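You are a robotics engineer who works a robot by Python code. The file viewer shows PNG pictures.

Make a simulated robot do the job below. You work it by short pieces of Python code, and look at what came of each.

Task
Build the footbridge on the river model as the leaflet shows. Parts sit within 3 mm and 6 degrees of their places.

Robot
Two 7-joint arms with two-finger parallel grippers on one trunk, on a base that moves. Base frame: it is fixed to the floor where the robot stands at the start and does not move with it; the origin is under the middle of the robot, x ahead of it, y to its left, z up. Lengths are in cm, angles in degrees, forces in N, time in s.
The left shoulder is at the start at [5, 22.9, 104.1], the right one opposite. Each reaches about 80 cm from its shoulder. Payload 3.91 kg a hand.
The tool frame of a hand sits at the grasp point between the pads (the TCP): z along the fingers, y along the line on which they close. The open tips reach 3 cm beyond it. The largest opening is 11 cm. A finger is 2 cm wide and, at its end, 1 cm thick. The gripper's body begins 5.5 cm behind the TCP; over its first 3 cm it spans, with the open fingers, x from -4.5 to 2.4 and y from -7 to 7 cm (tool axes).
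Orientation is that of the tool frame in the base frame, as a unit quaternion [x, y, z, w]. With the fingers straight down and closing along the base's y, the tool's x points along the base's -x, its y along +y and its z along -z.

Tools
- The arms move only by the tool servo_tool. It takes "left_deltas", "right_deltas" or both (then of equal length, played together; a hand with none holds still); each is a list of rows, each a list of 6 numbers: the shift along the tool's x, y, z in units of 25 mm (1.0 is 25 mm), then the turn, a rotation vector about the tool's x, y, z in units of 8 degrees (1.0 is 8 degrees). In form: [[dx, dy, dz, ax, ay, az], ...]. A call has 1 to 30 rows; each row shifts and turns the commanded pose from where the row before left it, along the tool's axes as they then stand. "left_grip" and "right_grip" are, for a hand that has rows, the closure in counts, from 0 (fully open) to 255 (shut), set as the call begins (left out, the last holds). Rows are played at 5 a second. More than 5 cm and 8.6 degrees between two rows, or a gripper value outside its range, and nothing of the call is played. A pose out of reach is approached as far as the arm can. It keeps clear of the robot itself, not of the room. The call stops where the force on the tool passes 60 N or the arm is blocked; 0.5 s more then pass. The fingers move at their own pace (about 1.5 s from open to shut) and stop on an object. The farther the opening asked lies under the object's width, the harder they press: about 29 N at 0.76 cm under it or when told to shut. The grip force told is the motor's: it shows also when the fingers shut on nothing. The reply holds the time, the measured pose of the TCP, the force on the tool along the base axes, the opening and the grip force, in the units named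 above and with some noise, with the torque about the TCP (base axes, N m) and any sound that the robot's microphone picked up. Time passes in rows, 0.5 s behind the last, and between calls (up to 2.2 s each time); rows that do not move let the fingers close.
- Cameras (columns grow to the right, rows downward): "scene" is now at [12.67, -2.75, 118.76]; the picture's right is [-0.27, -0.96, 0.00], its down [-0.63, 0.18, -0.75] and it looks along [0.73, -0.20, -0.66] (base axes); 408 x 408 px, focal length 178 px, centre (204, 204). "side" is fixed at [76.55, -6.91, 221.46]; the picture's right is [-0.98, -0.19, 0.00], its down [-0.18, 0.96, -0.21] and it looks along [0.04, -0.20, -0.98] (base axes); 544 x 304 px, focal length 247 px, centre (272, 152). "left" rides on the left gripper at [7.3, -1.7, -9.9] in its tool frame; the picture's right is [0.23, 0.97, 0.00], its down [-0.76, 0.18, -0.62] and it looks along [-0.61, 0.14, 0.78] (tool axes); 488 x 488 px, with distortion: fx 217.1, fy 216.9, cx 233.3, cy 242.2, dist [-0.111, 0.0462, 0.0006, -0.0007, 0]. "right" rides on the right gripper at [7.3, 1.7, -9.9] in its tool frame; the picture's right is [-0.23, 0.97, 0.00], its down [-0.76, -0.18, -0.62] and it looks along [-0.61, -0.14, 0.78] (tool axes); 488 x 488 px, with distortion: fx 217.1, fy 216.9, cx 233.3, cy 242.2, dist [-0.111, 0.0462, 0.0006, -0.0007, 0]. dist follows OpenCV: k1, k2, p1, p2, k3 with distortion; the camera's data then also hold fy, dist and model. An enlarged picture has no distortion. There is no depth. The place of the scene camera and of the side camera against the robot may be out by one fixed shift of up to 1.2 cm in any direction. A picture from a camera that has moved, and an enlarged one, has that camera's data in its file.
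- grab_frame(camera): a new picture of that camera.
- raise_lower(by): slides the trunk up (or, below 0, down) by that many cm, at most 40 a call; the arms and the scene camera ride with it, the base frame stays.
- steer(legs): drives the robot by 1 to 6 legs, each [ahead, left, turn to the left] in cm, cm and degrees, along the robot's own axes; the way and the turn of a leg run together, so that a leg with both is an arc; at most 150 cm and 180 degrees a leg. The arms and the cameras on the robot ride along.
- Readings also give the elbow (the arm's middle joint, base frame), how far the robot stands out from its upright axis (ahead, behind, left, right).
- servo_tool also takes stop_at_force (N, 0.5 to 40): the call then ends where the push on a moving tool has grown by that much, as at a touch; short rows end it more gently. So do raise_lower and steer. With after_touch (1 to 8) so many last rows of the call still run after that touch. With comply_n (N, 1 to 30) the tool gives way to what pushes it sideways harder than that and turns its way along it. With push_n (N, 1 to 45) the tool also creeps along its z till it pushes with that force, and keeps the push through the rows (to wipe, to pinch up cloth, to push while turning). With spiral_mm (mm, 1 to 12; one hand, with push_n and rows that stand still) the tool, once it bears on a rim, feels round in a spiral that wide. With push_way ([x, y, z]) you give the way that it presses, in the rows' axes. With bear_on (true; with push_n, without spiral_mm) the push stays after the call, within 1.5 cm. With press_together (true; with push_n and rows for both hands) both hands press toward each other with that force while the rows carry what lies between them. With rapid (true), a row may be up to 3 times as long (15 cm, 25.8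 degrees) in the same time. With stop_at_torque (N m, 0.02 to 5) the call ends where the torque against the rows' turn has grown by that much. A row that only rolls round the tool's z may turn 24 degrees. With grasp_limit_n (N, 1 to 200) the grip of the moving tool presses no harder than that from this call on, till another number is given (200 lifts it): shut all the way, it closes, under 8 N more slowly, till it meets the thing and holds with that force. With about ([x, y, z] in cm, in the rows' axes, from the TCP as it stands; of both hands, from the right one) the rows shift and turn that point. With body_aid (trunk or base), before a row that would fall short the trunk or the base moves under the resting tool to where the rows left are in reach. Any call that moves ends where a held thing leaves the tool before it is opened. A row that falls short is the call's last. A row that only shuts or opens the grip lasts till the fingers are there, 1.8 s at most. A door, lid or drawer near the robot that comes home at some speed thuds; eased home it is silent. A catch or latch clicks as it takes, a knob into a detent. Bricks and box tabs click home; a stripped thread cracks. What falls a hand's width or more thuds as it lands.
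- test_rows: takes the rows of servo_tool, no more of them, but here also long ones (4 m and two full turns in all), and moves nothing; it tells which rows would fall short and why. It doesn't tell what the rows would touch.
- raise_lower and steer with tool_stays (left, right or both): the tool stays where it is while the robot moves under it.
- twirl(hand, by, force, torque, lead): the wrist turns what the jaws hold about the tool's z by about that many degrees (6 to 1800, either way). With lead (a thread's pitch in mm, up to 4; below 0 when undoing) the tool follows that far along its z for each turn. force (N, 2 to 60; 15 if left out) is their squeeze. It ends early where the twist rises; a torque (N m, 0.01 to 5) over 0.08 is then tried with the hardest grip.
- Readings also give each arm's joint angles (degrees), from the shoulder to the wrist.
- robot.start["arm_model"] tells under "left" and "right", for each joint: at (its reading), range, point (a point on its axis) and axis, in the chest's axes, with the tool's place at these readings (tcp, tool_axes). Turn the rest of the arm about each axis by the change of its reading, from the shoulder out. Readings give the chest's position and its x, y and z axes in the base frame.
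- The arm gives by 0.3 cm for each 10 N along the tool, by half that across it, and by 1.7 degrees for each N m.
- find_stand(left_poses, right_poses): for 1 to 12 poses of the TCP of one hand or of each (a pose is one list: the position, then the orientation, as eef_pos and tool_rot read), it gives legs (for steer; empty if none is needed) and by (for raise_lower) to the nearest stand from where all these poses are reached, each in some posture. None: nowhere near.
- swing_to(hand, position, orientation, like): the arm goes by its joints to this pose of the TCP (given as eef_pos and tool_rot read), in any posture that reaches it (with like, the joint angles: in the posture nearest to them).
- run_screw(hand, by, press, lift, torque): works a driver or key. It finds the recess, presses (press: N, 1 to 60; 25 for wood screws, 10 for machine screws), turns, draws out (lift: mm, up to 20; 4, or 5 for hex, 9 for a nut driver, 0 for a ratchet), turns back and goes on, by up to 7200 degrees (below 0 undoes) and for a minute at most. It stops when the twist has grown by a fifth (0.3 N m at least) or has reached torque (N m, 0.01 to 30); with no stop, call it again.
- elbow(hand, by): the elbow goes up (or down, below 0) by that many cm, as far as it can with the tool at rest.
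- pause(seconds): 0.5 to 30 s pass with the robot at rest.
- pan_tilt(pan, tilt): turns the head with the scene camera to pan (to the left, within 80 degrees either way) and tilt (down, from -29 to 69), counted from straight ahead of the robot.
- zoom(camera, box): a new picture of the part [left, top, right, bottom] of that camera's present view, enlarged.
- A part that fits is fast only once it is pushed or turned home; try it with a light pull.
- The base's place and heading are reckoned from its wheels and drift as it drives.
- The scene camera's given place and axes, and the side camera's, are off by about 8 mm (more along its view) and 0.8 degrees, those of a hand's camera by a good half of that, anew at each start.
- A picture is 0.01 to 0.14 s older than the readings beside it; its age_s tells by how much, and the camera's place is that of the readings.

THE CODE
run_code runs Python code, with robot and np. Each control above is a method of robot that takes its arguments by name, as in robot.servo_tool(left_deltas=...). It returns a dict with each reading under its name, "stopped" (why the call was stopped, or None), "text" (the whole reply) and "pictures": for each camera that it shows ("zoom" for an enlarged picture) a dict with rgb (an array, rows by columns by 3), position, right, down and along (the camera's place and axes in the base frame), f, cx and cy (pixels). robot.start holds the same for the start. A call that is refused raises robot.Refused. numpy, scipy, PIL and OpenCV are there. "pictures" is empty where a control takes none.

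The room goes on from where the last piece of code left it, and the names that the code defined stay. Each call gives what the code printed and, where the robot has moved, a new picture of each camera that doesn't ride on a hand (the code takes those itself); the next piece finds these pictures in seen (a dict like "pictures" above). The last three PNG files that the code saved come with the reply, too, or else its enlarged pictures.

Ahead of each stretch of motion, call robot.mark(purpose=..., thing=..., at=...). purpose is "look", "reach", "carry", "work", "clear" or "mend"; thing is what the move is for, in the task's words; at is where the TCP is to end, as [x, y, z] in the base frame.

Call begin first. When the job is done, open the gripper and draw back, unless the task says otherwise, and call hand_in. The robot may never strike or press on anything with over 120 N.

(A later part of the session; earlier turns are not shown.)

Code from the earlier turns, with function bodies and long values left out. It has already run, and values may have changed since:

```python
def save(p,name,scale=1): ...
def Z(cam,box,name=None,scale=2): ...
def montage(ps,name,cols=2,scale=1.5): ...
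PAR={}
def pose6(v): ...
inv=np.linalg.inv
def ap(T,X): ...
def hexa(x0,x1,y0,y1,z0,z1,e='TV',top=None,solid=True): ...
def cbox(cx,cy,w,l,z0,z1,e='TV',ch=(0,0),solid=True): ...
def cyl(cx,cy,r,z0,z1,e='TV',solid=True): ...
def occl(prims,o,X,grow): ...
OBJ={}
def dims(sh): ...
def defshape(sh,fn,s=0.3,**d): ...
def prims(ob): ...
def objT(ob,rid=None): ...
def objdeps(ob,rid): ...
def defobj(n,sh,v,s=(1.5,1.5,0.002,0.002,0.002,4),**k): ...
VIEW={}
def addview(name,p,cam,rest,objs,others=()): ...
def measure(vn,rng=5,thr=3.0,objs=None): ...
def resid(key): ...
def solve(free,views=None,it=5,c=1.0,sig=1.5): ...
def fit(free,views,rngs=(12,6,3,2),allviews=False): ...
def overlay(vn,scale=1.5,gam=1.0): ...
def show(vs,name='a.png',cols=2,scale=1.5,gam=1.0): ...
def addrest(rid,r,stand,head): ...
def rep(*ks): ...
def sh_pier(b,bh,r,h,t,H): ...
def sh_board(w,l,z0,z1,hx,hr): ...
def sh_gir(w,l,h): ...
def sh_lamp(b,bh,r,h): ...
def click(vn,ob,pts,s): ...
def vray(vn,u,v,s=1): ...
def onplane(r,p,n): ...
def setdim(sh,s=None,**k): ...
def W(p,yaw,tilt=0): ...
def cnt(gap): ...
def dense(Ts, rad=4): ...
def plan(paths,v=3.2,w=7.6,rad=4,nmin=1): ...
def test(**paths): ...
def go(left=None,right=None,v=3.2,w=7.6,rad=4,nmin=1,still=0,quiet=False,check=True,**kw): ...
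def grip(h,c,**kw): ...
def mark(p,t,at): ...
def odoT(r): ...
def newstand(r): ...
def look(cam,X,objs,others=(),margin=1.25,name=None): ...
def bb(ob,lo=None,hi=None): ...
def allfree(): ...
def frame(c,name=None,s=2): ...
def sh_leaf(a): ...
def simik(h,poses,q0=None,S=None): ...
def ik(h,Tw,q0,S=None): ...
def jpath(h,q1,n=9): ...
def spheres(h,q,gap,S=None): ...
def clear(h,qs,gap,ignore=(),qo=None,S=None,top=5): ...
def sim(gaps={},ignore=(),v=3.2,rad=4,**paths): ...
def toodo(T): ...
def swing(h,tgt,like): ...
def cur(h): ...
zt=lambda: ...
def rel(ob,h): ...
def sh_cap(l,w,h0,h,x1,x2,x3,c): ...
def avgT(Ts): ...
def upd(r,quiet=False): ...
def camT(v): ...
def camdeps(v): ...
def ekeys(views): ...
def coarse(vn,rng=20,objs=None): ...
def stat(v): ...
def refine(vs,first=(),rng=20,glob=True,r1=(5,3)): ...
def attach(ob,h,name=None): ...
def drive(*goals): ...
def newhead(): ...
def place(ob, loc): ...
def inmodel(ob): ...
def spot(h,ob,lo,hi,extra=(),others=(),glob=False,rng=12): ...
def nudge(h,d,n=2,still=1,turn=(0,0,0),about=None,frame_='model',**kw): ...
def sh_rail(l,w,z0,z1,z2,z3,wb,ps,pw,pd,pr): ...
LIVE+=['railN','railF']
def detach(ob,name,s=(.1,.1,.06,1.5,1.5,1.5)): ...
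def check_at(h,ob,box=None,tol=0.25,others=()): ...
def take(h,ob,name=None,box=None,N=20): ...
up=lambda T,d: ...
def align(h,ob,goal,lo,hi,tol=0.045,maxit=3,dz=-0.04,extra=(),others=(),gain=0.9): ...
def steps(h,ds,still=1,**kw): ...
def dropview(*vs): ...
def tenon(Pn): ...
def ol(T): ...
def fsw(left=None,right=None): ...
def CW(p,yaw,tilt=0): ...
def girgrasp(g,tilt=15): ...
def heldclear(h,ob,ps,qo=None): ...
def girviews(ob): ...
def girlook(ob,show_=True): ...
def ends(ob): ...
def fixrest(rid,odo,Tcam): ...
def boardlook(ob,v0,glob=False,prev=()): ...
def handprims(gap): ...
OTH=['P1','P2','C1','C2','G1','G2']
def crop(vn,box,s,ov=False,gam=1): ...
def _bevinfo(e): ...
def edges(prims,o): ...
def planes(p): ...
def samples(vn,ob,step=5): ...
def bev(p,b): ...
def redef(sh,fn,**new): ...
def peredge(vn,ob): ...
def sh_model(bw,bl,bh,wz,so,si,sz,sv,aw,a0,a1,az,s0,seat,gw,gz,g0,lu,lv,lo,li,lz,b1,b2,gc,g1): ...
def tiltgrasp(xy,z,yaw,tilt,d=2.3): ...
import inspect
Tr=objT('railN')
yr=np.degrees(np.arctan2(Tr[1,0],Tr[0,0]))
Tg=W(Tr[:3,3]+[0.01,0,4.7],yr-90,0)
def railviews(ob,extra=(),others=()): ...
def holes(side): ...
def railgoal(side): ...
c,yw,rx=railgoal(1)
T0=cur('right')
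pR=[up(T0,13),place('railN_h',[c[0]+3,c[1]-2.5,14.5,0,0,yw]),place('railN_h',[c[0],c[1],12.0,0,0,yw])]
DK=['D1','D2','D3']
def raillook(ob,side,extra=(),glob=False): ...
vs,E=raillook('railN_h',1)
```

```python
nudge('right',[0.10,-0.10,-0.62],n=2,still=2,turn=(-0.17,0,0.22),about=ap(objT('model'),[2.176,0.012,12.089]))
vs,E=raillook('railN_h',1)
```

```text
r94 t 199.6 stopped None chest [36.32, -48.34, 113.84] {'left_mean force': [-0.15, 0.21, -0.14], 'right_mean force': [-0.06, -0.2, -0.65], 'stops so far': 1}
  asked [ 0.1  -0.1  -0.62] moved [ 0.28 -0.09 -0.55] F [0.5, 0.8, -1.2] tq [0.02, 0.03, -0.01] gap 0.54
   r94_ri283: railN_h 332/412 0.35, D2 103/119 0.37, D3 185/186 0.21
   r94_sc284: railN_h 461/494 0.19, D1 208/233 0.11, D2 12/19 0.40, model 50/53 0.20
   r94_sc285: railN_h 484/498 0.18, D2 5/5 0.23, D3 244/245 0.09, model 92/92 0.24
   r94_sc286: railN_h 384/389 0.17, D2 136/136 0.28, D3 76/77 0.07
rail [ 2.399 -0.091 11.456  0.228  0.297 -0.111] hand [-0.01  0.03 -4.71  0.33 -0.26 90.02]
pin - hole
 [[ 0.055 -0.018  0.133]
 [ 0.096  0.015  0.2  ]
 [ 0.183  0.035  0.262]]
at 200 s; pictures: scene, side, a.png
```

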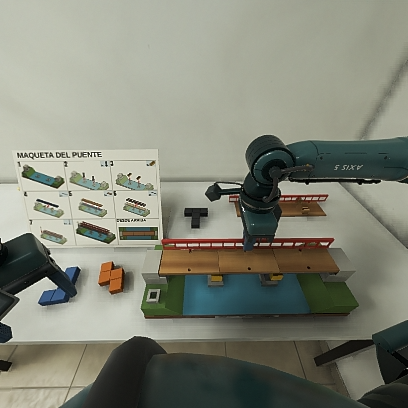

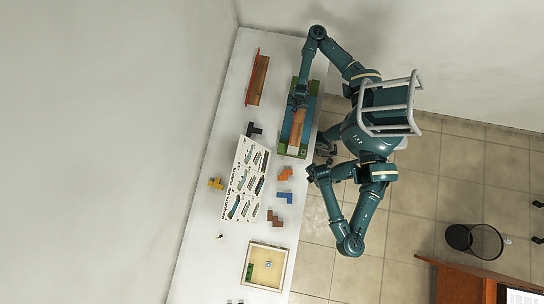

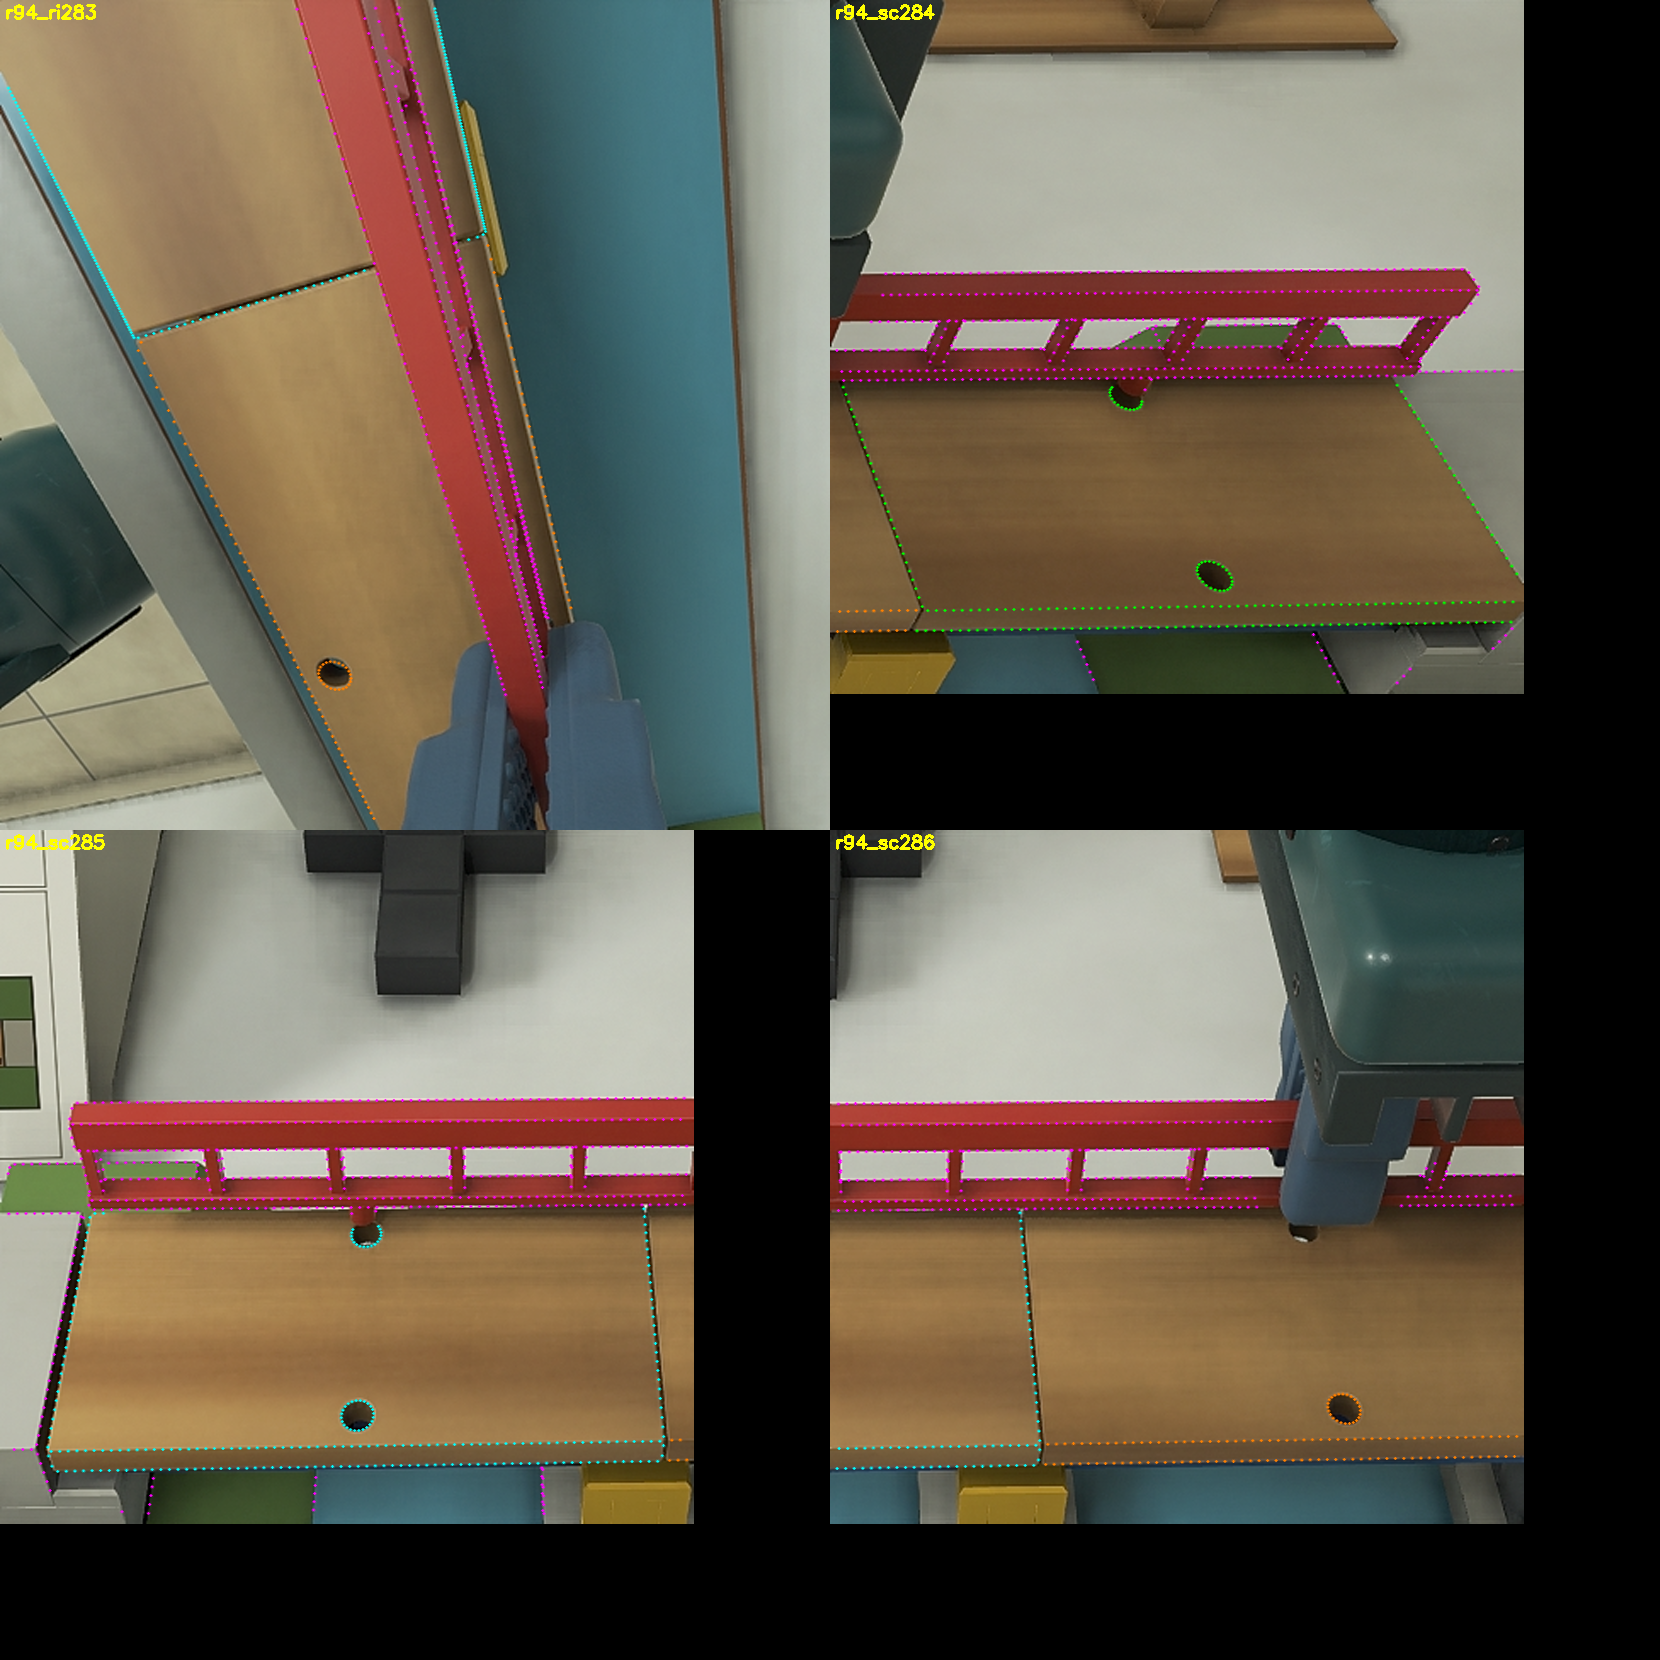

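```python
nudge('right',[-0.09,-0.005,-0.05],n=1,still=2,turn=(-0.15,0,0.22),about=ap(objT('model'),[2.399,-0.091,11.456]))
vs,E=raillook('railN_h',1)
```

```text
r95 t 200.4 stopped None chest [36.32, -48.34, 113.84] {'left_mean force': [-0.21, -0.25, -0.17], 'right_mean force': [0.0, -0.09, -0.77], 'stops so far': 1}
  asked [-0.09  -0.005 -0.05 ] moved [-0.09  0.02  0.07] F [-0.1, 0.1, -0.5] tq [0.03, 0.0, 0.01] gap 0.54
   r95_ri287: railN_h 283/410 0.40, D2 121/124 0.25, D3 183/188 0.19
   r95_sc288: railN_h 463/492 0.18, D1 216/236 0.13, D2 10/17 0.33, model 52/53 0.15
   r95_sc289: railN_h 485/494 0.14, D2 5/5 0.31, D3 234/235 0.08, model 89/89 0.16
   r95_sc290: railN_h 383/387 0.15, D2 136/136 0.27, D3 73/73 0.10
rail [ 2.327 -0.104 11.377 -0.411  0.326  0.321] hand [-0.06 -0.   -4.88  0.25 -0.23 89.94]
pin - hole
 [[ 0.084 -0.031  0.203]
 [ 0.024  0.002  0.121]
 [ 0.01   0.021  0.034]]
at 200 s; pictures: scene, side, a.png
```

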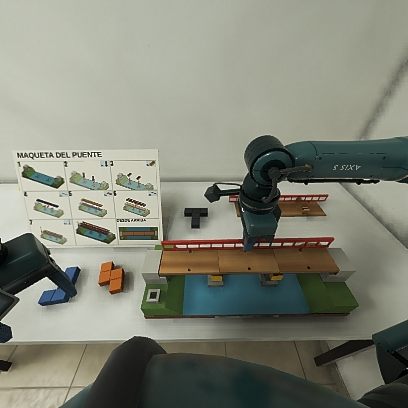

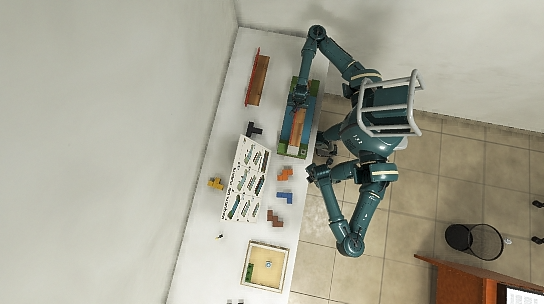

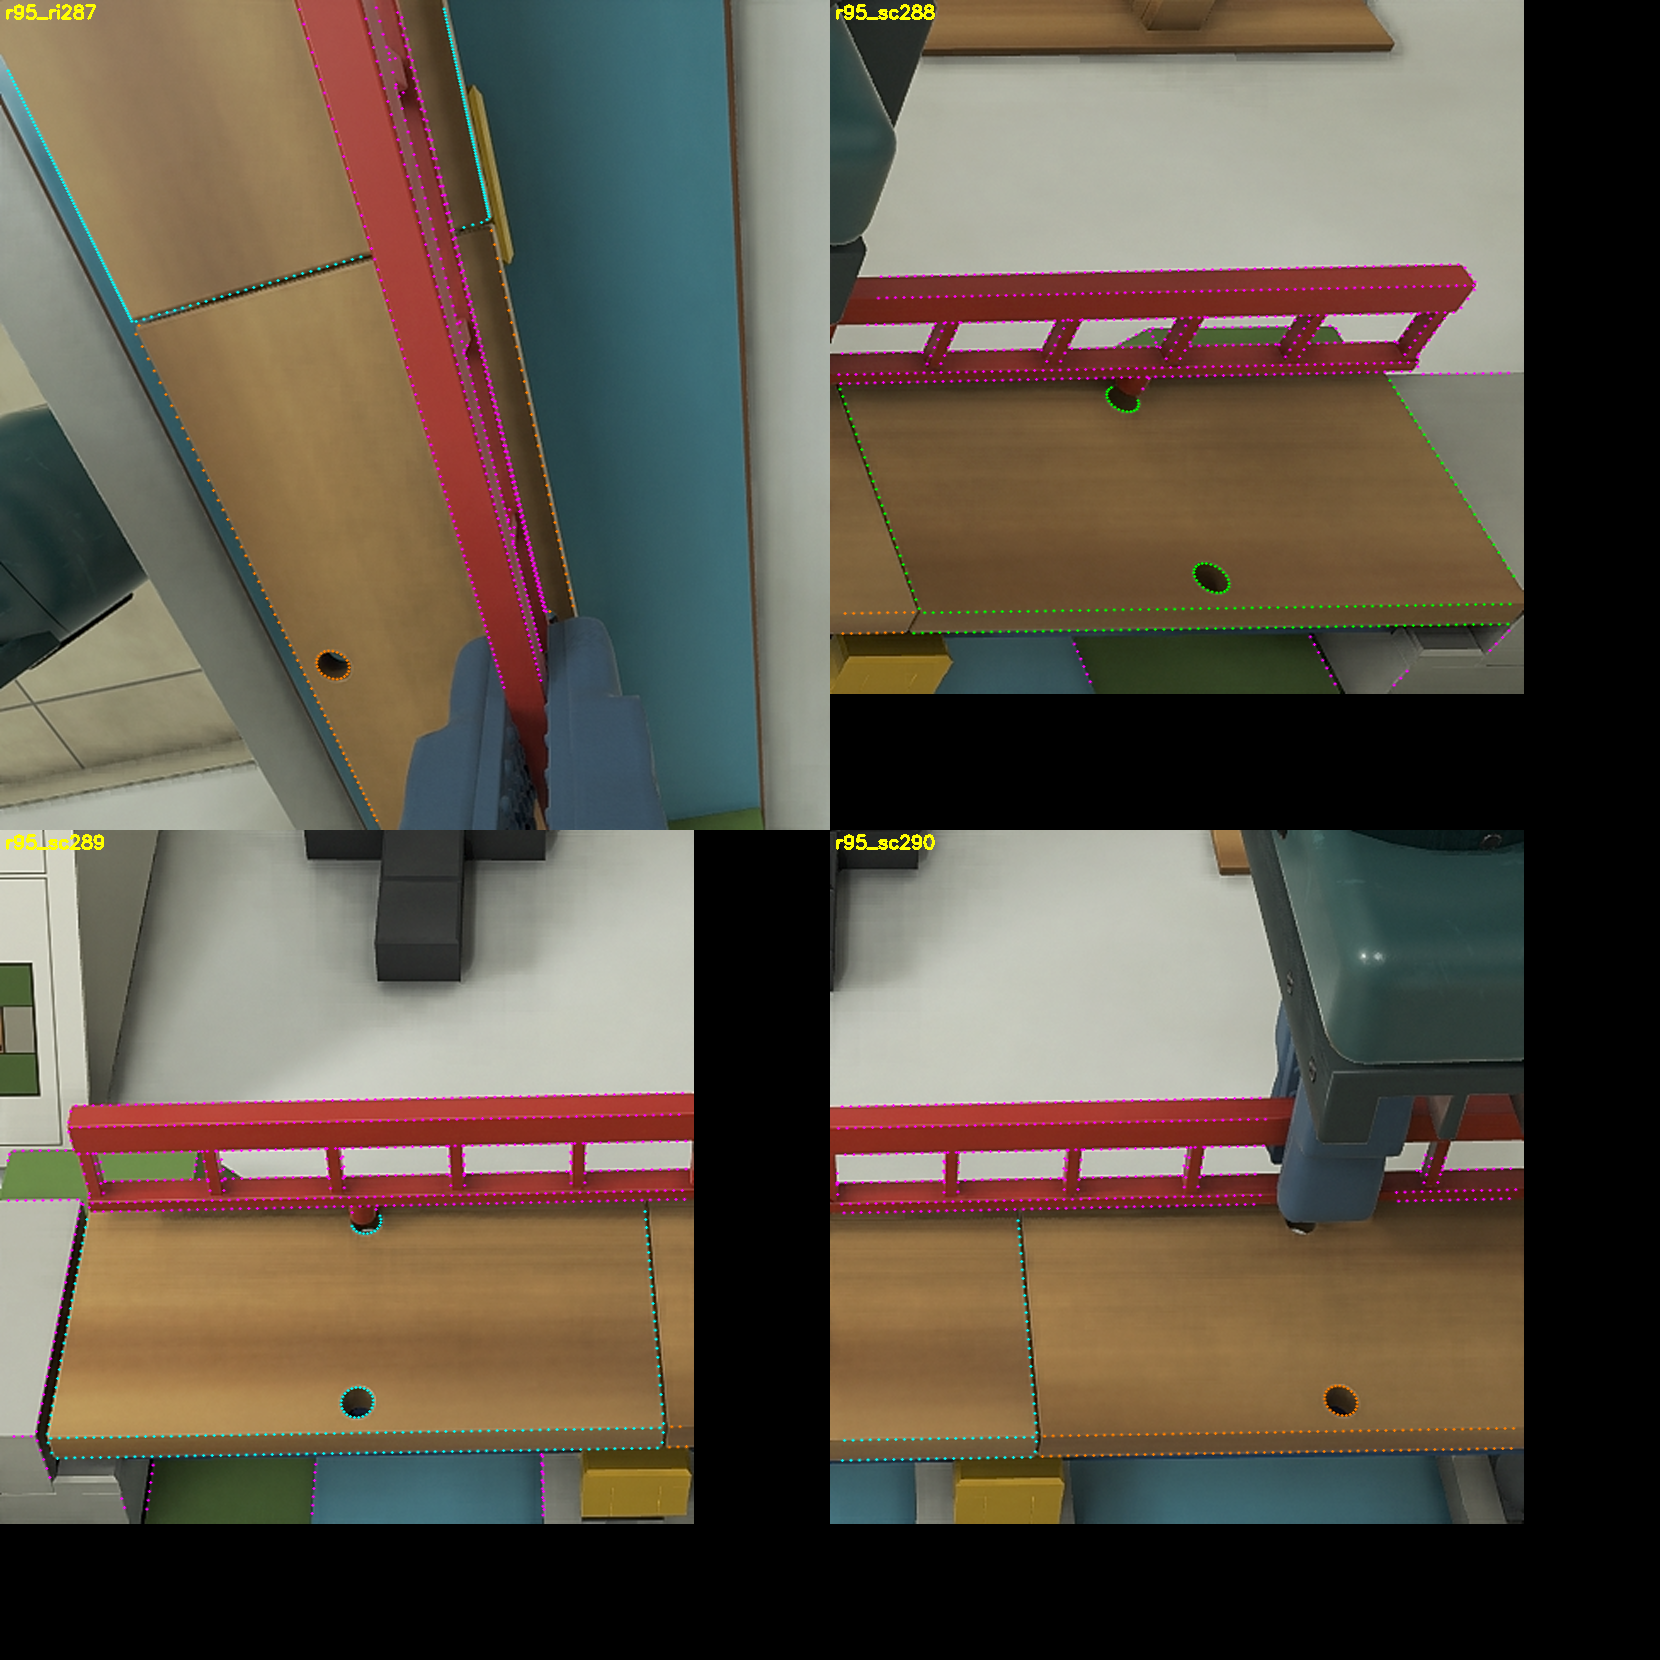

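```python
steps('right',[[-0.02,0,-0.08],[-0.01,0,-0.1],[0,0,-0.1],[0,0,-0.1],[0,0,-0.12]],still=1,stop_at_force=3)
vs,E=raillook('railN_h',1)
```

```text
r96 t 201.8 stopped None chest [36.33, -48.34, 113.83] {'stops so far': 1}
  asked [-0.03  0.   -0.5 ] moved [-0.13  0.04 -0.63] F [0.1, 0.2, 0.0] tq [-0.04, -0.02, -0.01] gap 0.54
   r96_ri291: railN_h 378/412 0.29, D2 109/118 0.35, D3 172/188 0.31
   r96_sc292: railN_h 465/490 0.18, D1 207/222 0.25, D2 19/20 0.70, model 49/49 0.37
   r96_sc293: railN_h 484/493 0.14, D2 0/5 1.50, D3 169/227 0.46, model 115/115 0.12
   r96_sc294: railN_h 383/386 0.16, D2 102/135 0.53, D3 57/74 0.71
rail [ 2.343 -0.034 10.818 -0.442  0.296  0.299] hand [-0.06  0.01 -4.84  0.26 -0.3  89.95]
pin - hole
 [[ 0.095  0.039 -0.349]
 [ 0.04   0.072 -0.438]
 [ 0.031  0.091 -0.532]]
at 202 s; pictures: scene, side, a.png
```

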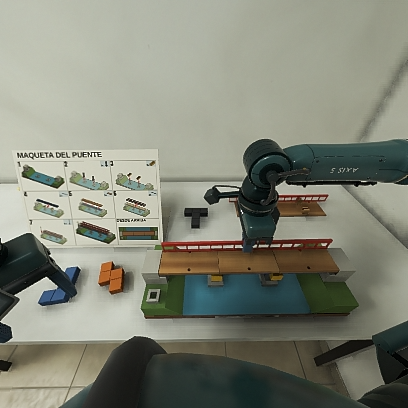

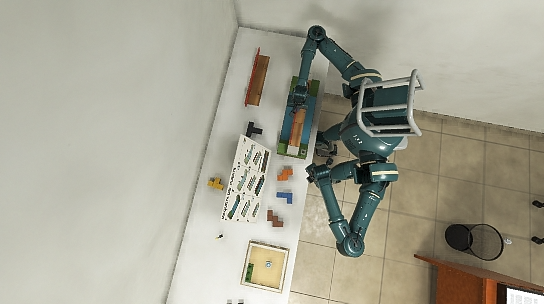

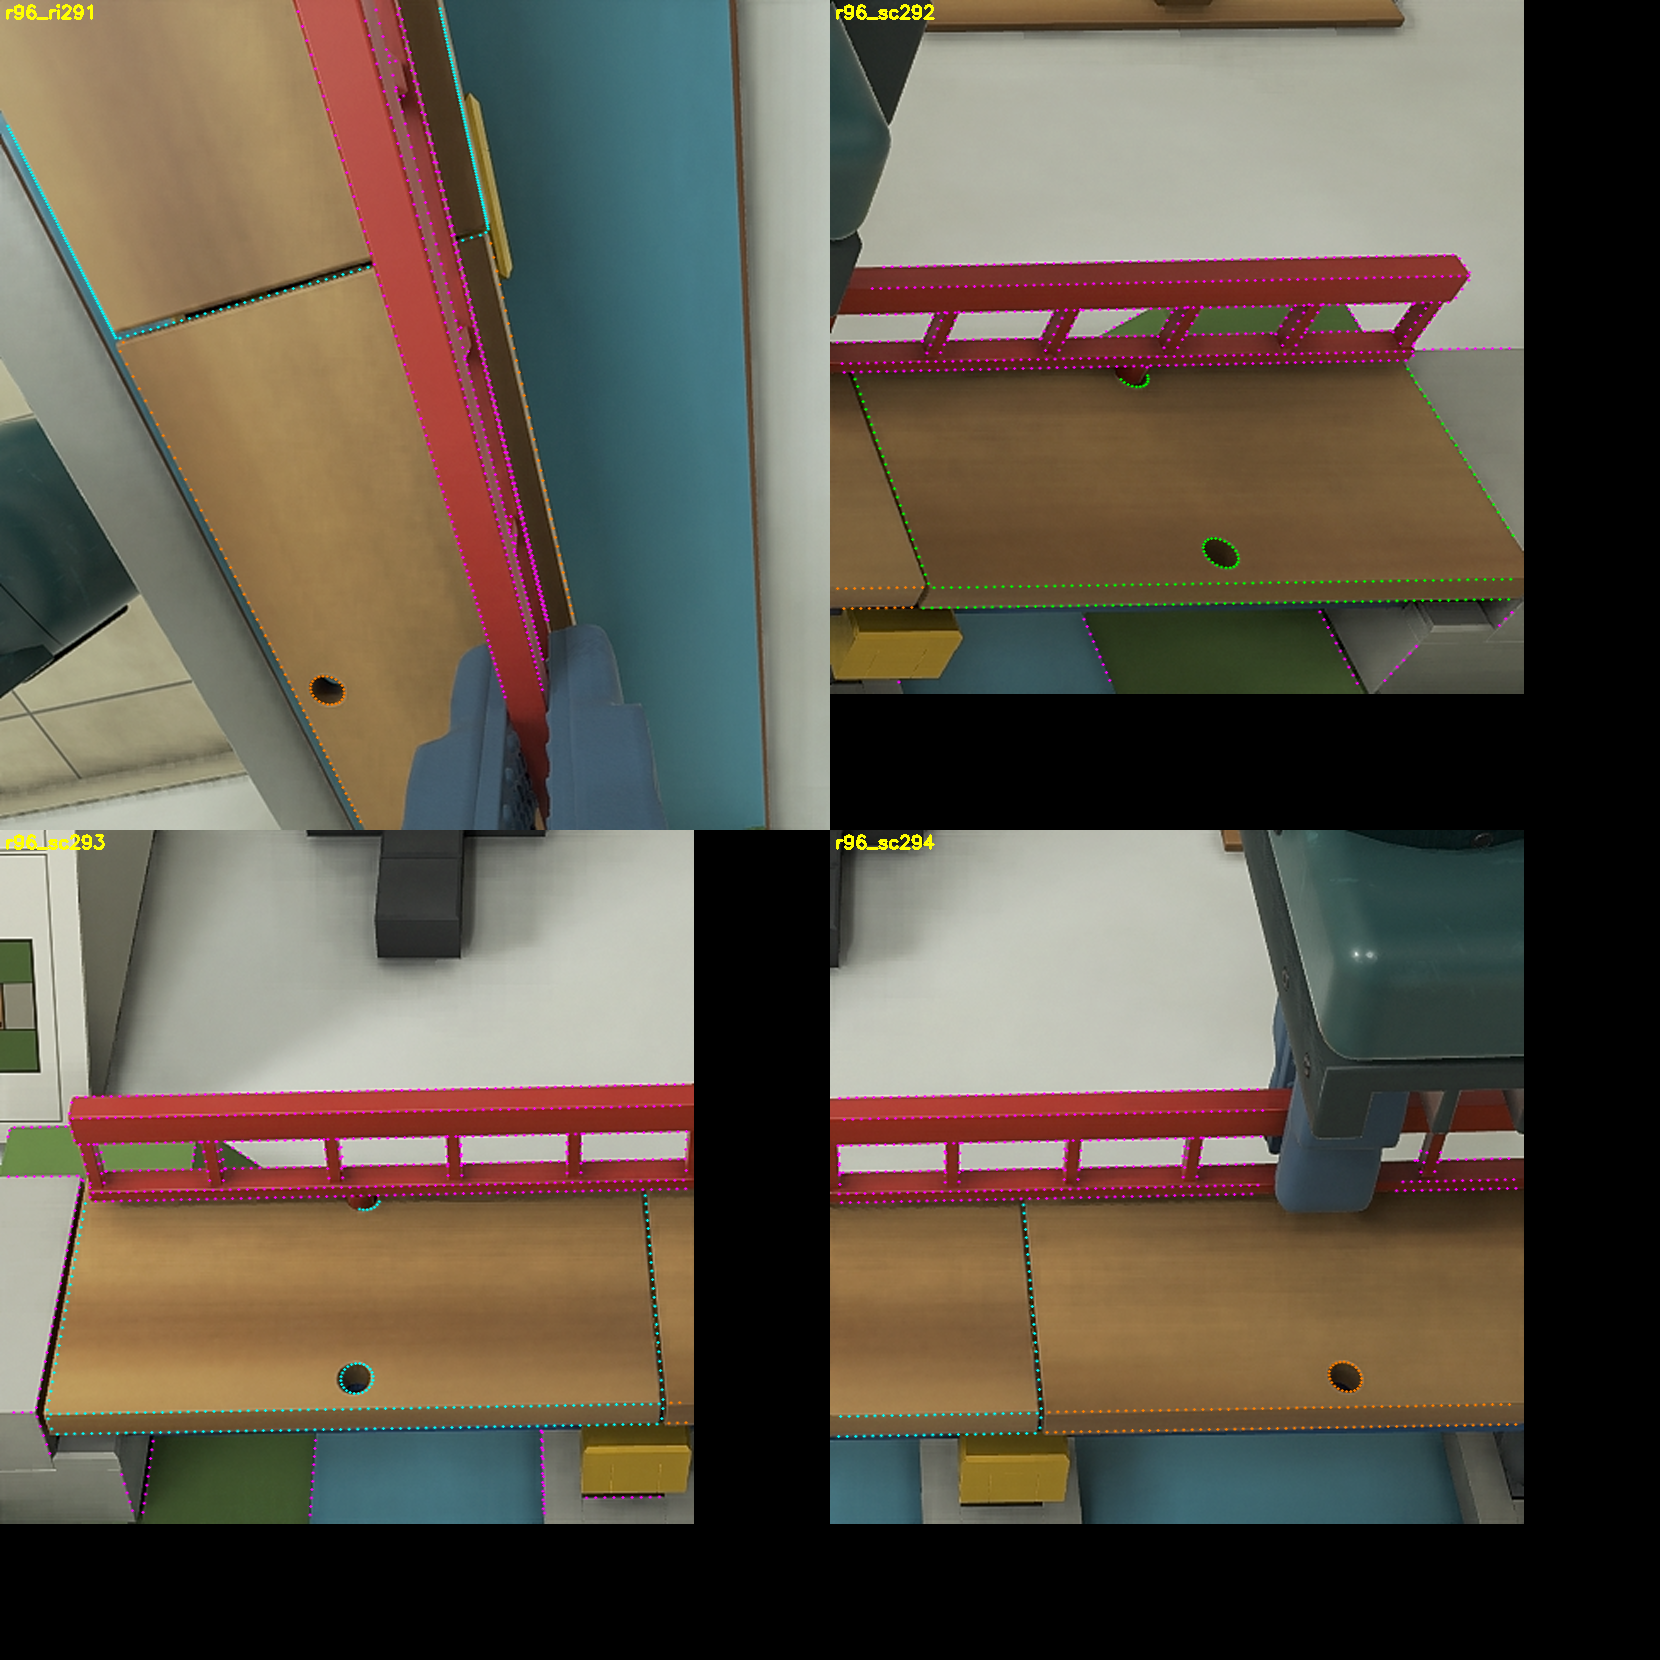

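```python
steps('right',[[0,0,-0.15],[0,0,-0.15],[0,0,-0.12],[0,0,-0.1],[0,0,-0.1],[0,0,-0.08],[0,0,-0.08]],still=1,stop_at_force=5)
vs,E=raillook('railN_h',1)
```

```text
r97 t 203.8 stopped stopped in row 7 (right hand): the force on the tool changed by as much as was asked; the commanded pose now lies on the row's line, as far along as the tool got chest [36.32, -48.34, 113.83] {'stops so far': 1}
  asked [ 0.    0.   -0.78] moved [-0.03 -0.11 -0.55] F [-1.0, 0.0, 0.7] tq [0.0, -0.02, -0.03] gap 0.54
   r97_ri295: railN_h 322/329 0.38, D2 109/117 0.46, D3 162/167 0.22
   r97_sc296: railN_h 352/412 0.25, D1 195/213 0.37, D2 22/22 0.40, model 30/53 0.48
   r97_sc297: railN_h 375/426 0.20, D2 0/6 1.23, D3 161/230 0.31, model 112/114 0.22
   r97_sc298: railN_h 279/320 0.24, D2 105/135 0.49, D3 49/73 0.40
rail [ 2.437 -0.123 10.254 -0.138 -0.436  0.115] hand [-0.05  0.06 -4.79  0.26 -0.96 89.94]
pin - hole
 [[ 0.145 -0.05  -0.984]
 [ 0.134 -0.017 -1.002]
 [ 0.169  0.003 -1.025]]
at 204 s; pictures: scene, side, a.png
```

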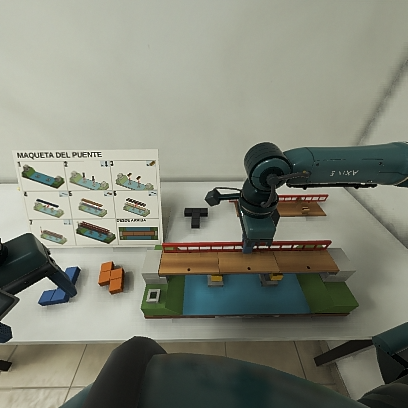

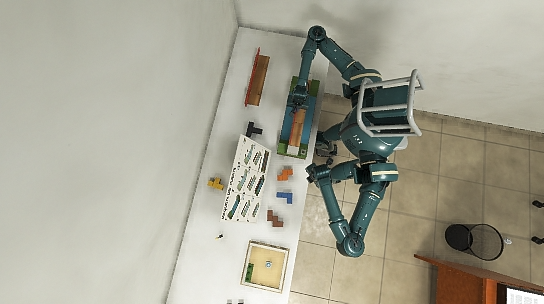

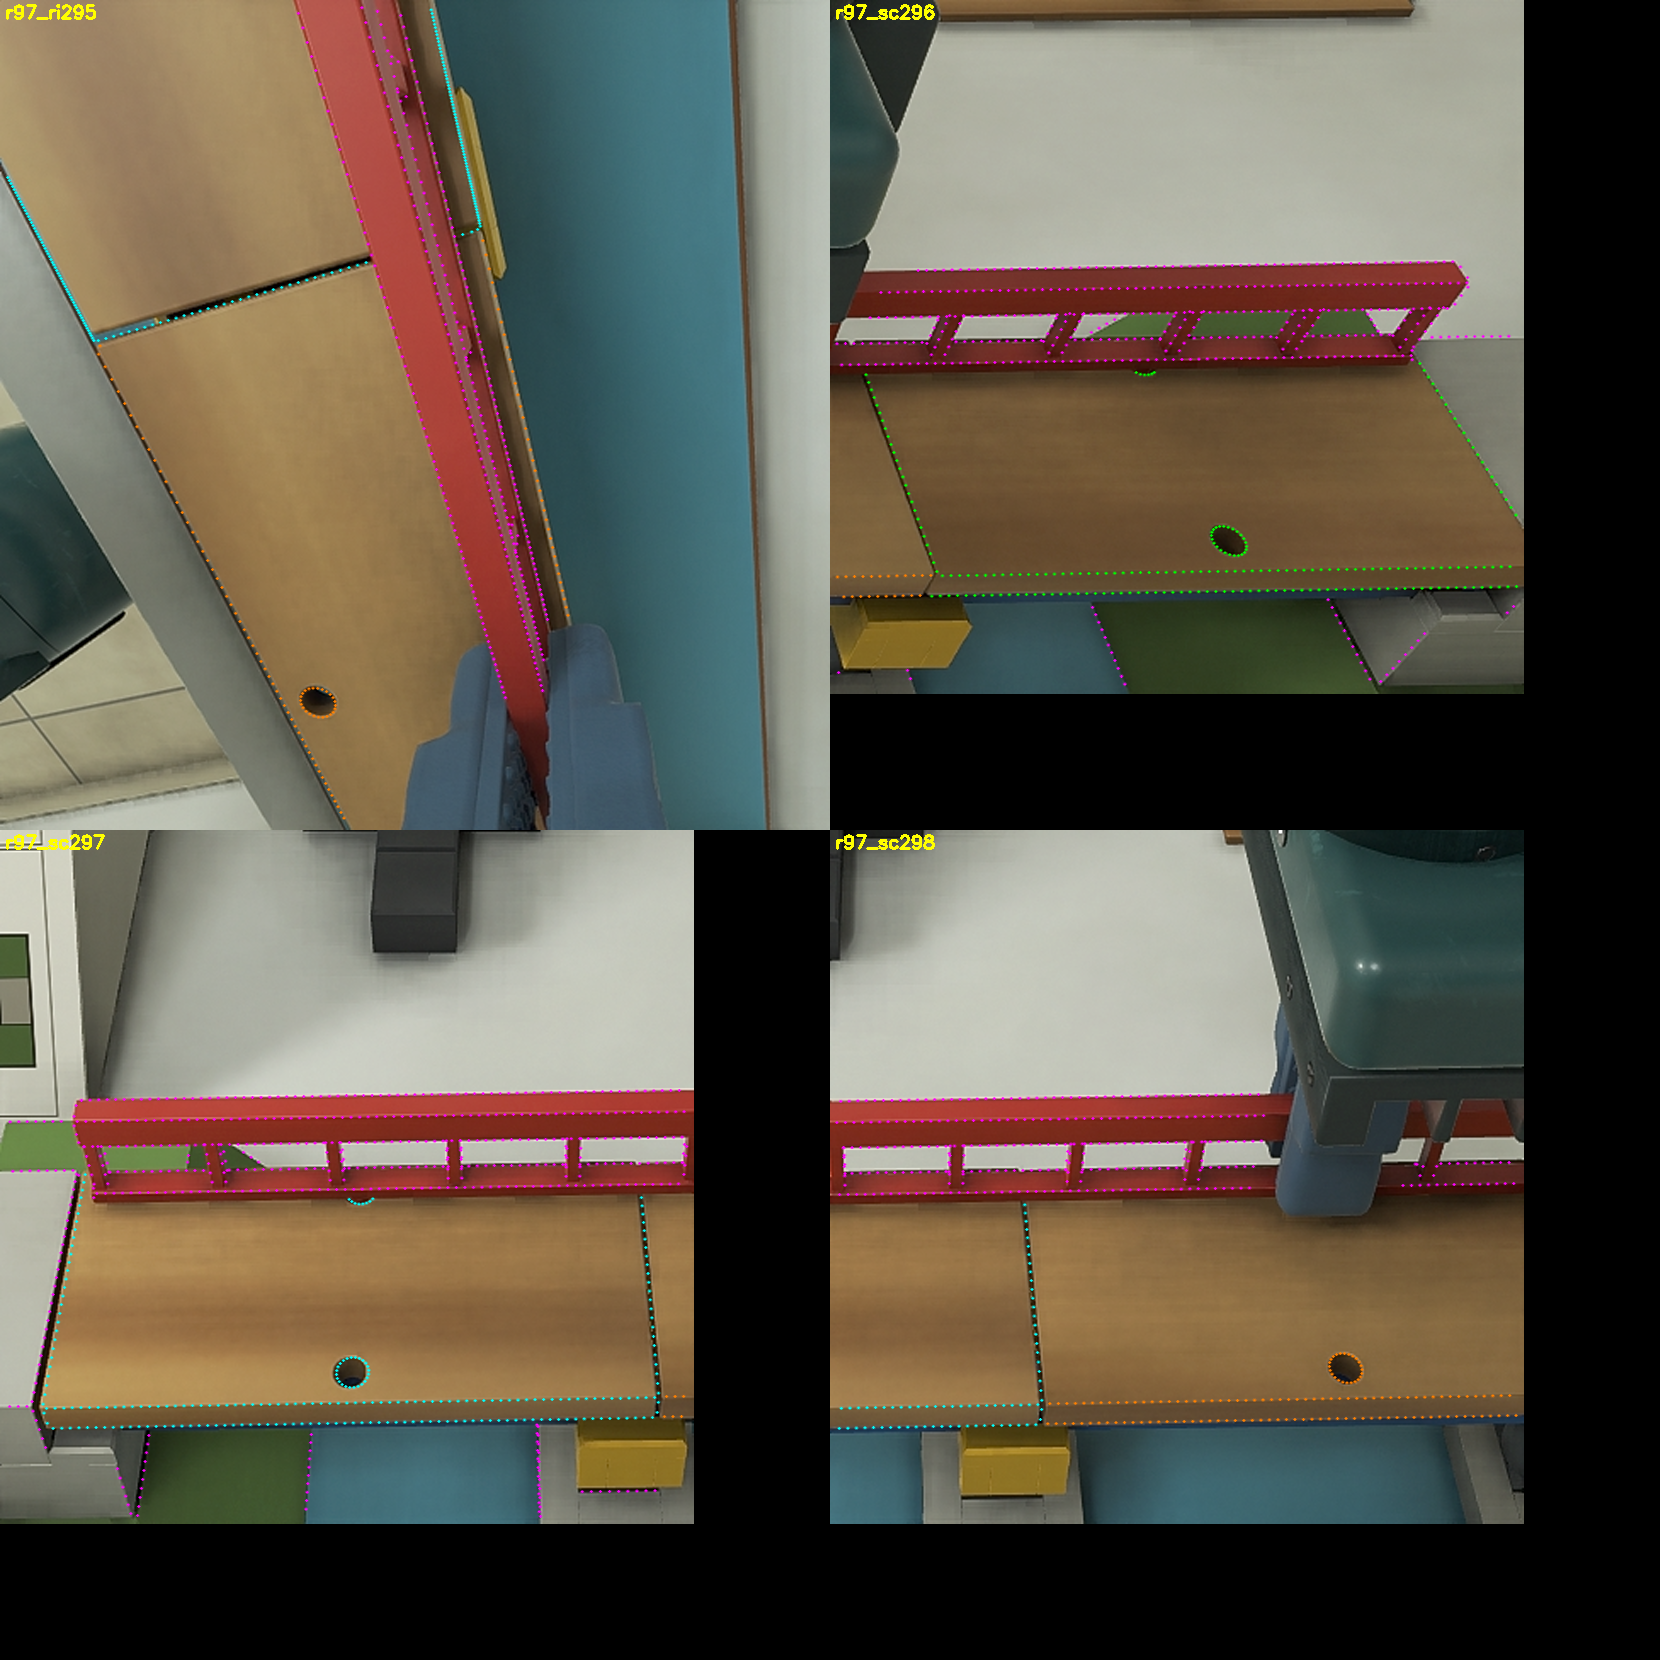

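```python
for v_ in ['r96_ri291','r96_sc292','r96_sc293','r96_sc294','r97_ri295','r97_sc296','r97_sc297','r97_sc298']: dropview(v_)
def renew(old,new,s=(.15,.15,.02,.15,.4,1.0)):
    defobj(new,OBJ[old]['shape'],inmodel(old),s,on='model')
    if old in LIVE: LIVE.remove(old)
    LIVE.append(new)
for d in ('D1','D2','D3'): renew(d,d+'b')
DK=['D1b','D2b','D3b']
def holes(side):
    return np.array([ap(pose6(inmodel(d)),[side*2.296,0,1.523]) for d in DK])
def deckviews(o,hand=None):
    vs=[look('scene',bb('model',(-8,v0-7,4),(4,v0+7,14)),o+['model'],OTH,margin=1.0) for v0 in (-19,-8,6,19)]
    if hand: vs.append(look('right',bb('model',(-4,0,10),(4,9,12)),o+['C1'],['G1','G2','model'],margin=1.0))
    return vs
vs=refine(deckviews(['railN_h']+DK,True),DK,rng=8,glob=False)
for d in DK+['railN_h']:print(d,inmodel(d))
print(PAR['railN_h']);show(vs,'a.png',3,1.3,.85)
```

```text
   r97_sc299: railN_h 188/200 0.18, D1b 119/128 0.13, model 149/176 0.15
   r97_sc300: railN_h 299/335 0.24, D1b 154/157 0.14, D2b 101/101 0.12, model 147/158 0.12
   r97_sc301: railN_h 315/352 0.29, D2b 116/116 0.17, D3b 109/109 0.28, model 101/101 0.17
   r97_sc302: railN_h 189/206 0.21, D3b 133/133 0.20, model 333/358 0.15
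   r97_ri303: railN_h 340/346 0.37, D2b 117/136 0.42, D3b 245/247 0.11, C1 48/50 0.37
D1b [  0.078 -13.381   9.744   0.044   0.066   0.053]
D2b [ 0.002 -0.052  9.746  0.099  0.253  0.622]
D3b [-0.08  13.275  9.747  0.02   0.37   0.18 ]
railN_h [ 2.428 -0.099 10.299 -0.05  -0.406  0.26 ]
[-0.0542  0.0615 -4.7887  0.2625 -0.9628 89.943 ]
at 204 s; pictures: a.png
```

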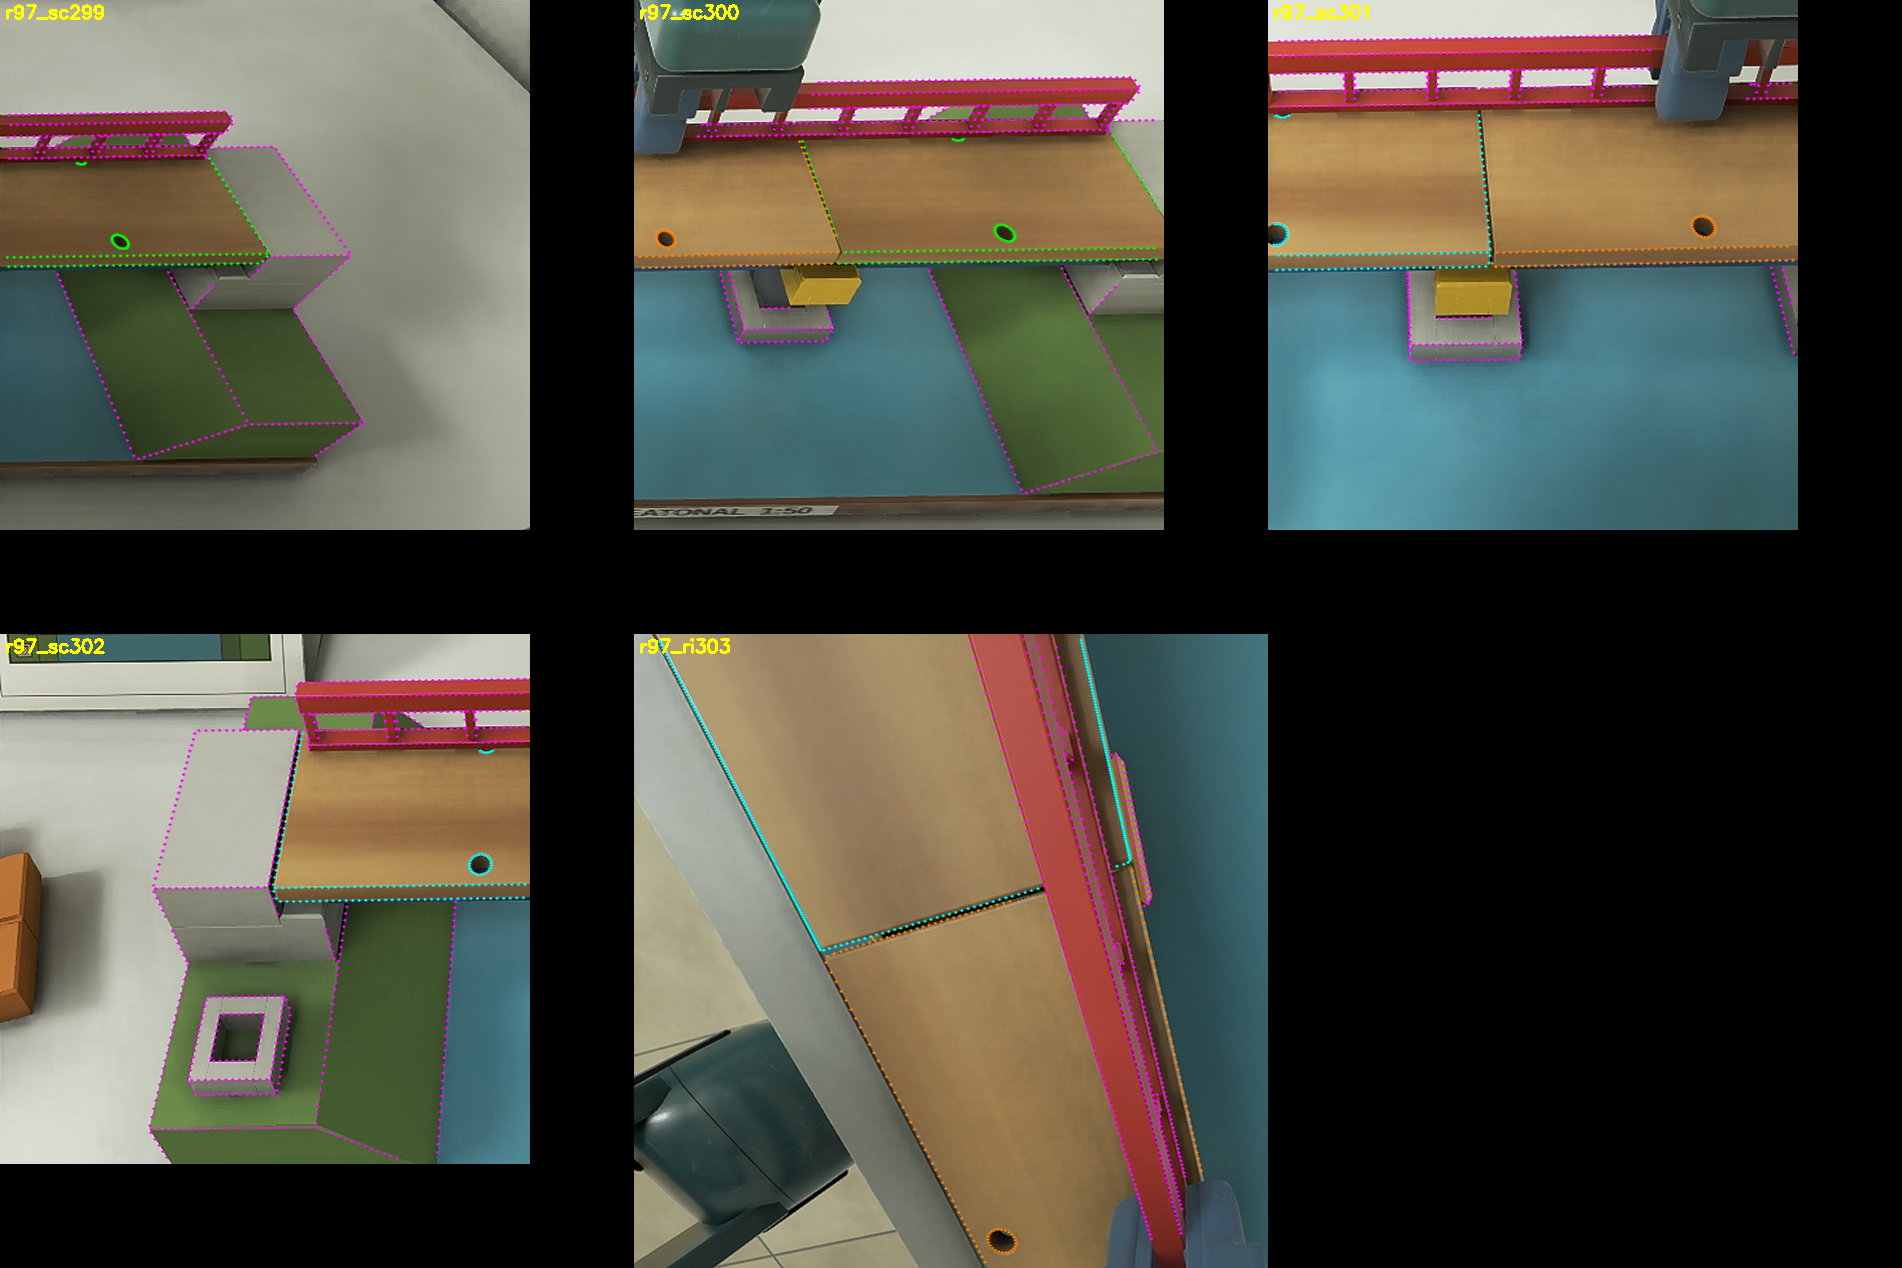

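```python
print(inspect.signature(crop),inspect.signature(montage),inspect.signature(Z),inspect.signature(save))
vz=[look('scene',bb('model',(1,v0-2,11),(3,v0+2,13)),[],[],margin=1.0) for v0 in (-13.4,13.25,19)]
from PIL import Image
ims=[VIEW[v]['rgb'] if 'rgb' in VIEW[v] else None for v in vz];print(VIEW[vz[0]].keys())
```

```text
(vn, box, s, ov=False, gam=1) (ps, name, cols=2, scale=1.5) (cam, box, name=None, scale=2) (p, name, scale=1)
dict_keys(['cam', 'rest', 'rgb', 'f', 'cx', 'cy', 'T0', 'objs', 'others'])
at 204 s; pictures: 787_zoom.png, 788_zoom.png, 789_zoom.png
```

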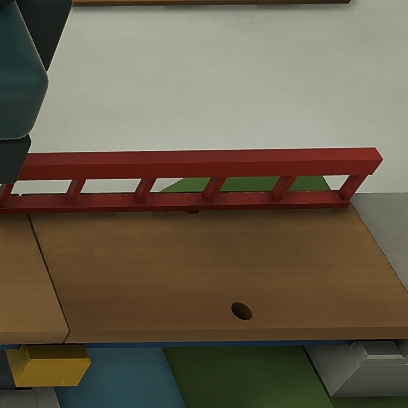

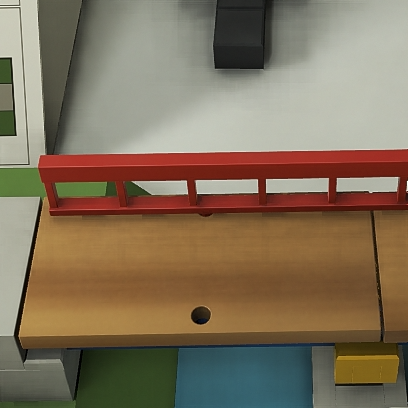

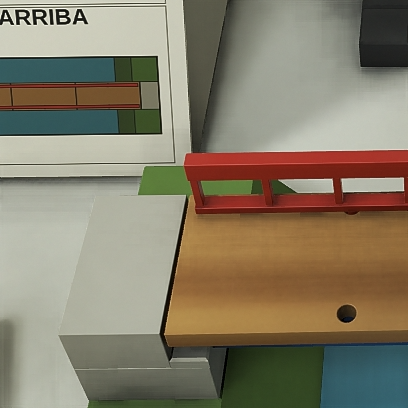

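```python
from PIL import Image
def cr(v,box,s,g=0.7):
    a=np.asarray(VIEW[v]['rgb']).astype(float);a=(255*(a/255)**g).astype(np.uint8);return Image.fromarray(a).crop(box).resize(((box[2]-box[0])*s,(box[3]-box[1])*s),Image.BICUBIC)
im=Image.new('RGB',(1600,1500))
im.paste(cr(vz[0],(150,170,250,232),8),(0,0));im.paste(cr(vz[0],(300,160,400,222),8),(800,0))
im.paste(cr(vz[1],(160,170,260,232),8),(0,500));im.paste(cr(vz[1],(20,170,120,232),8),(800,500))
im.paste(cr('r93_sc281',(165,195,265,257),8),(0,1000));im.paste(cr('r93_sc280',(125,190,225,252),8),(800,1000))
im.save('a.png')
print(ap(inv(objT('model')),cur('right')[:3,3]))
```

```text
[ 2.4137 -0.1268 15.0886]
at 204 s; pictures: a.png
```

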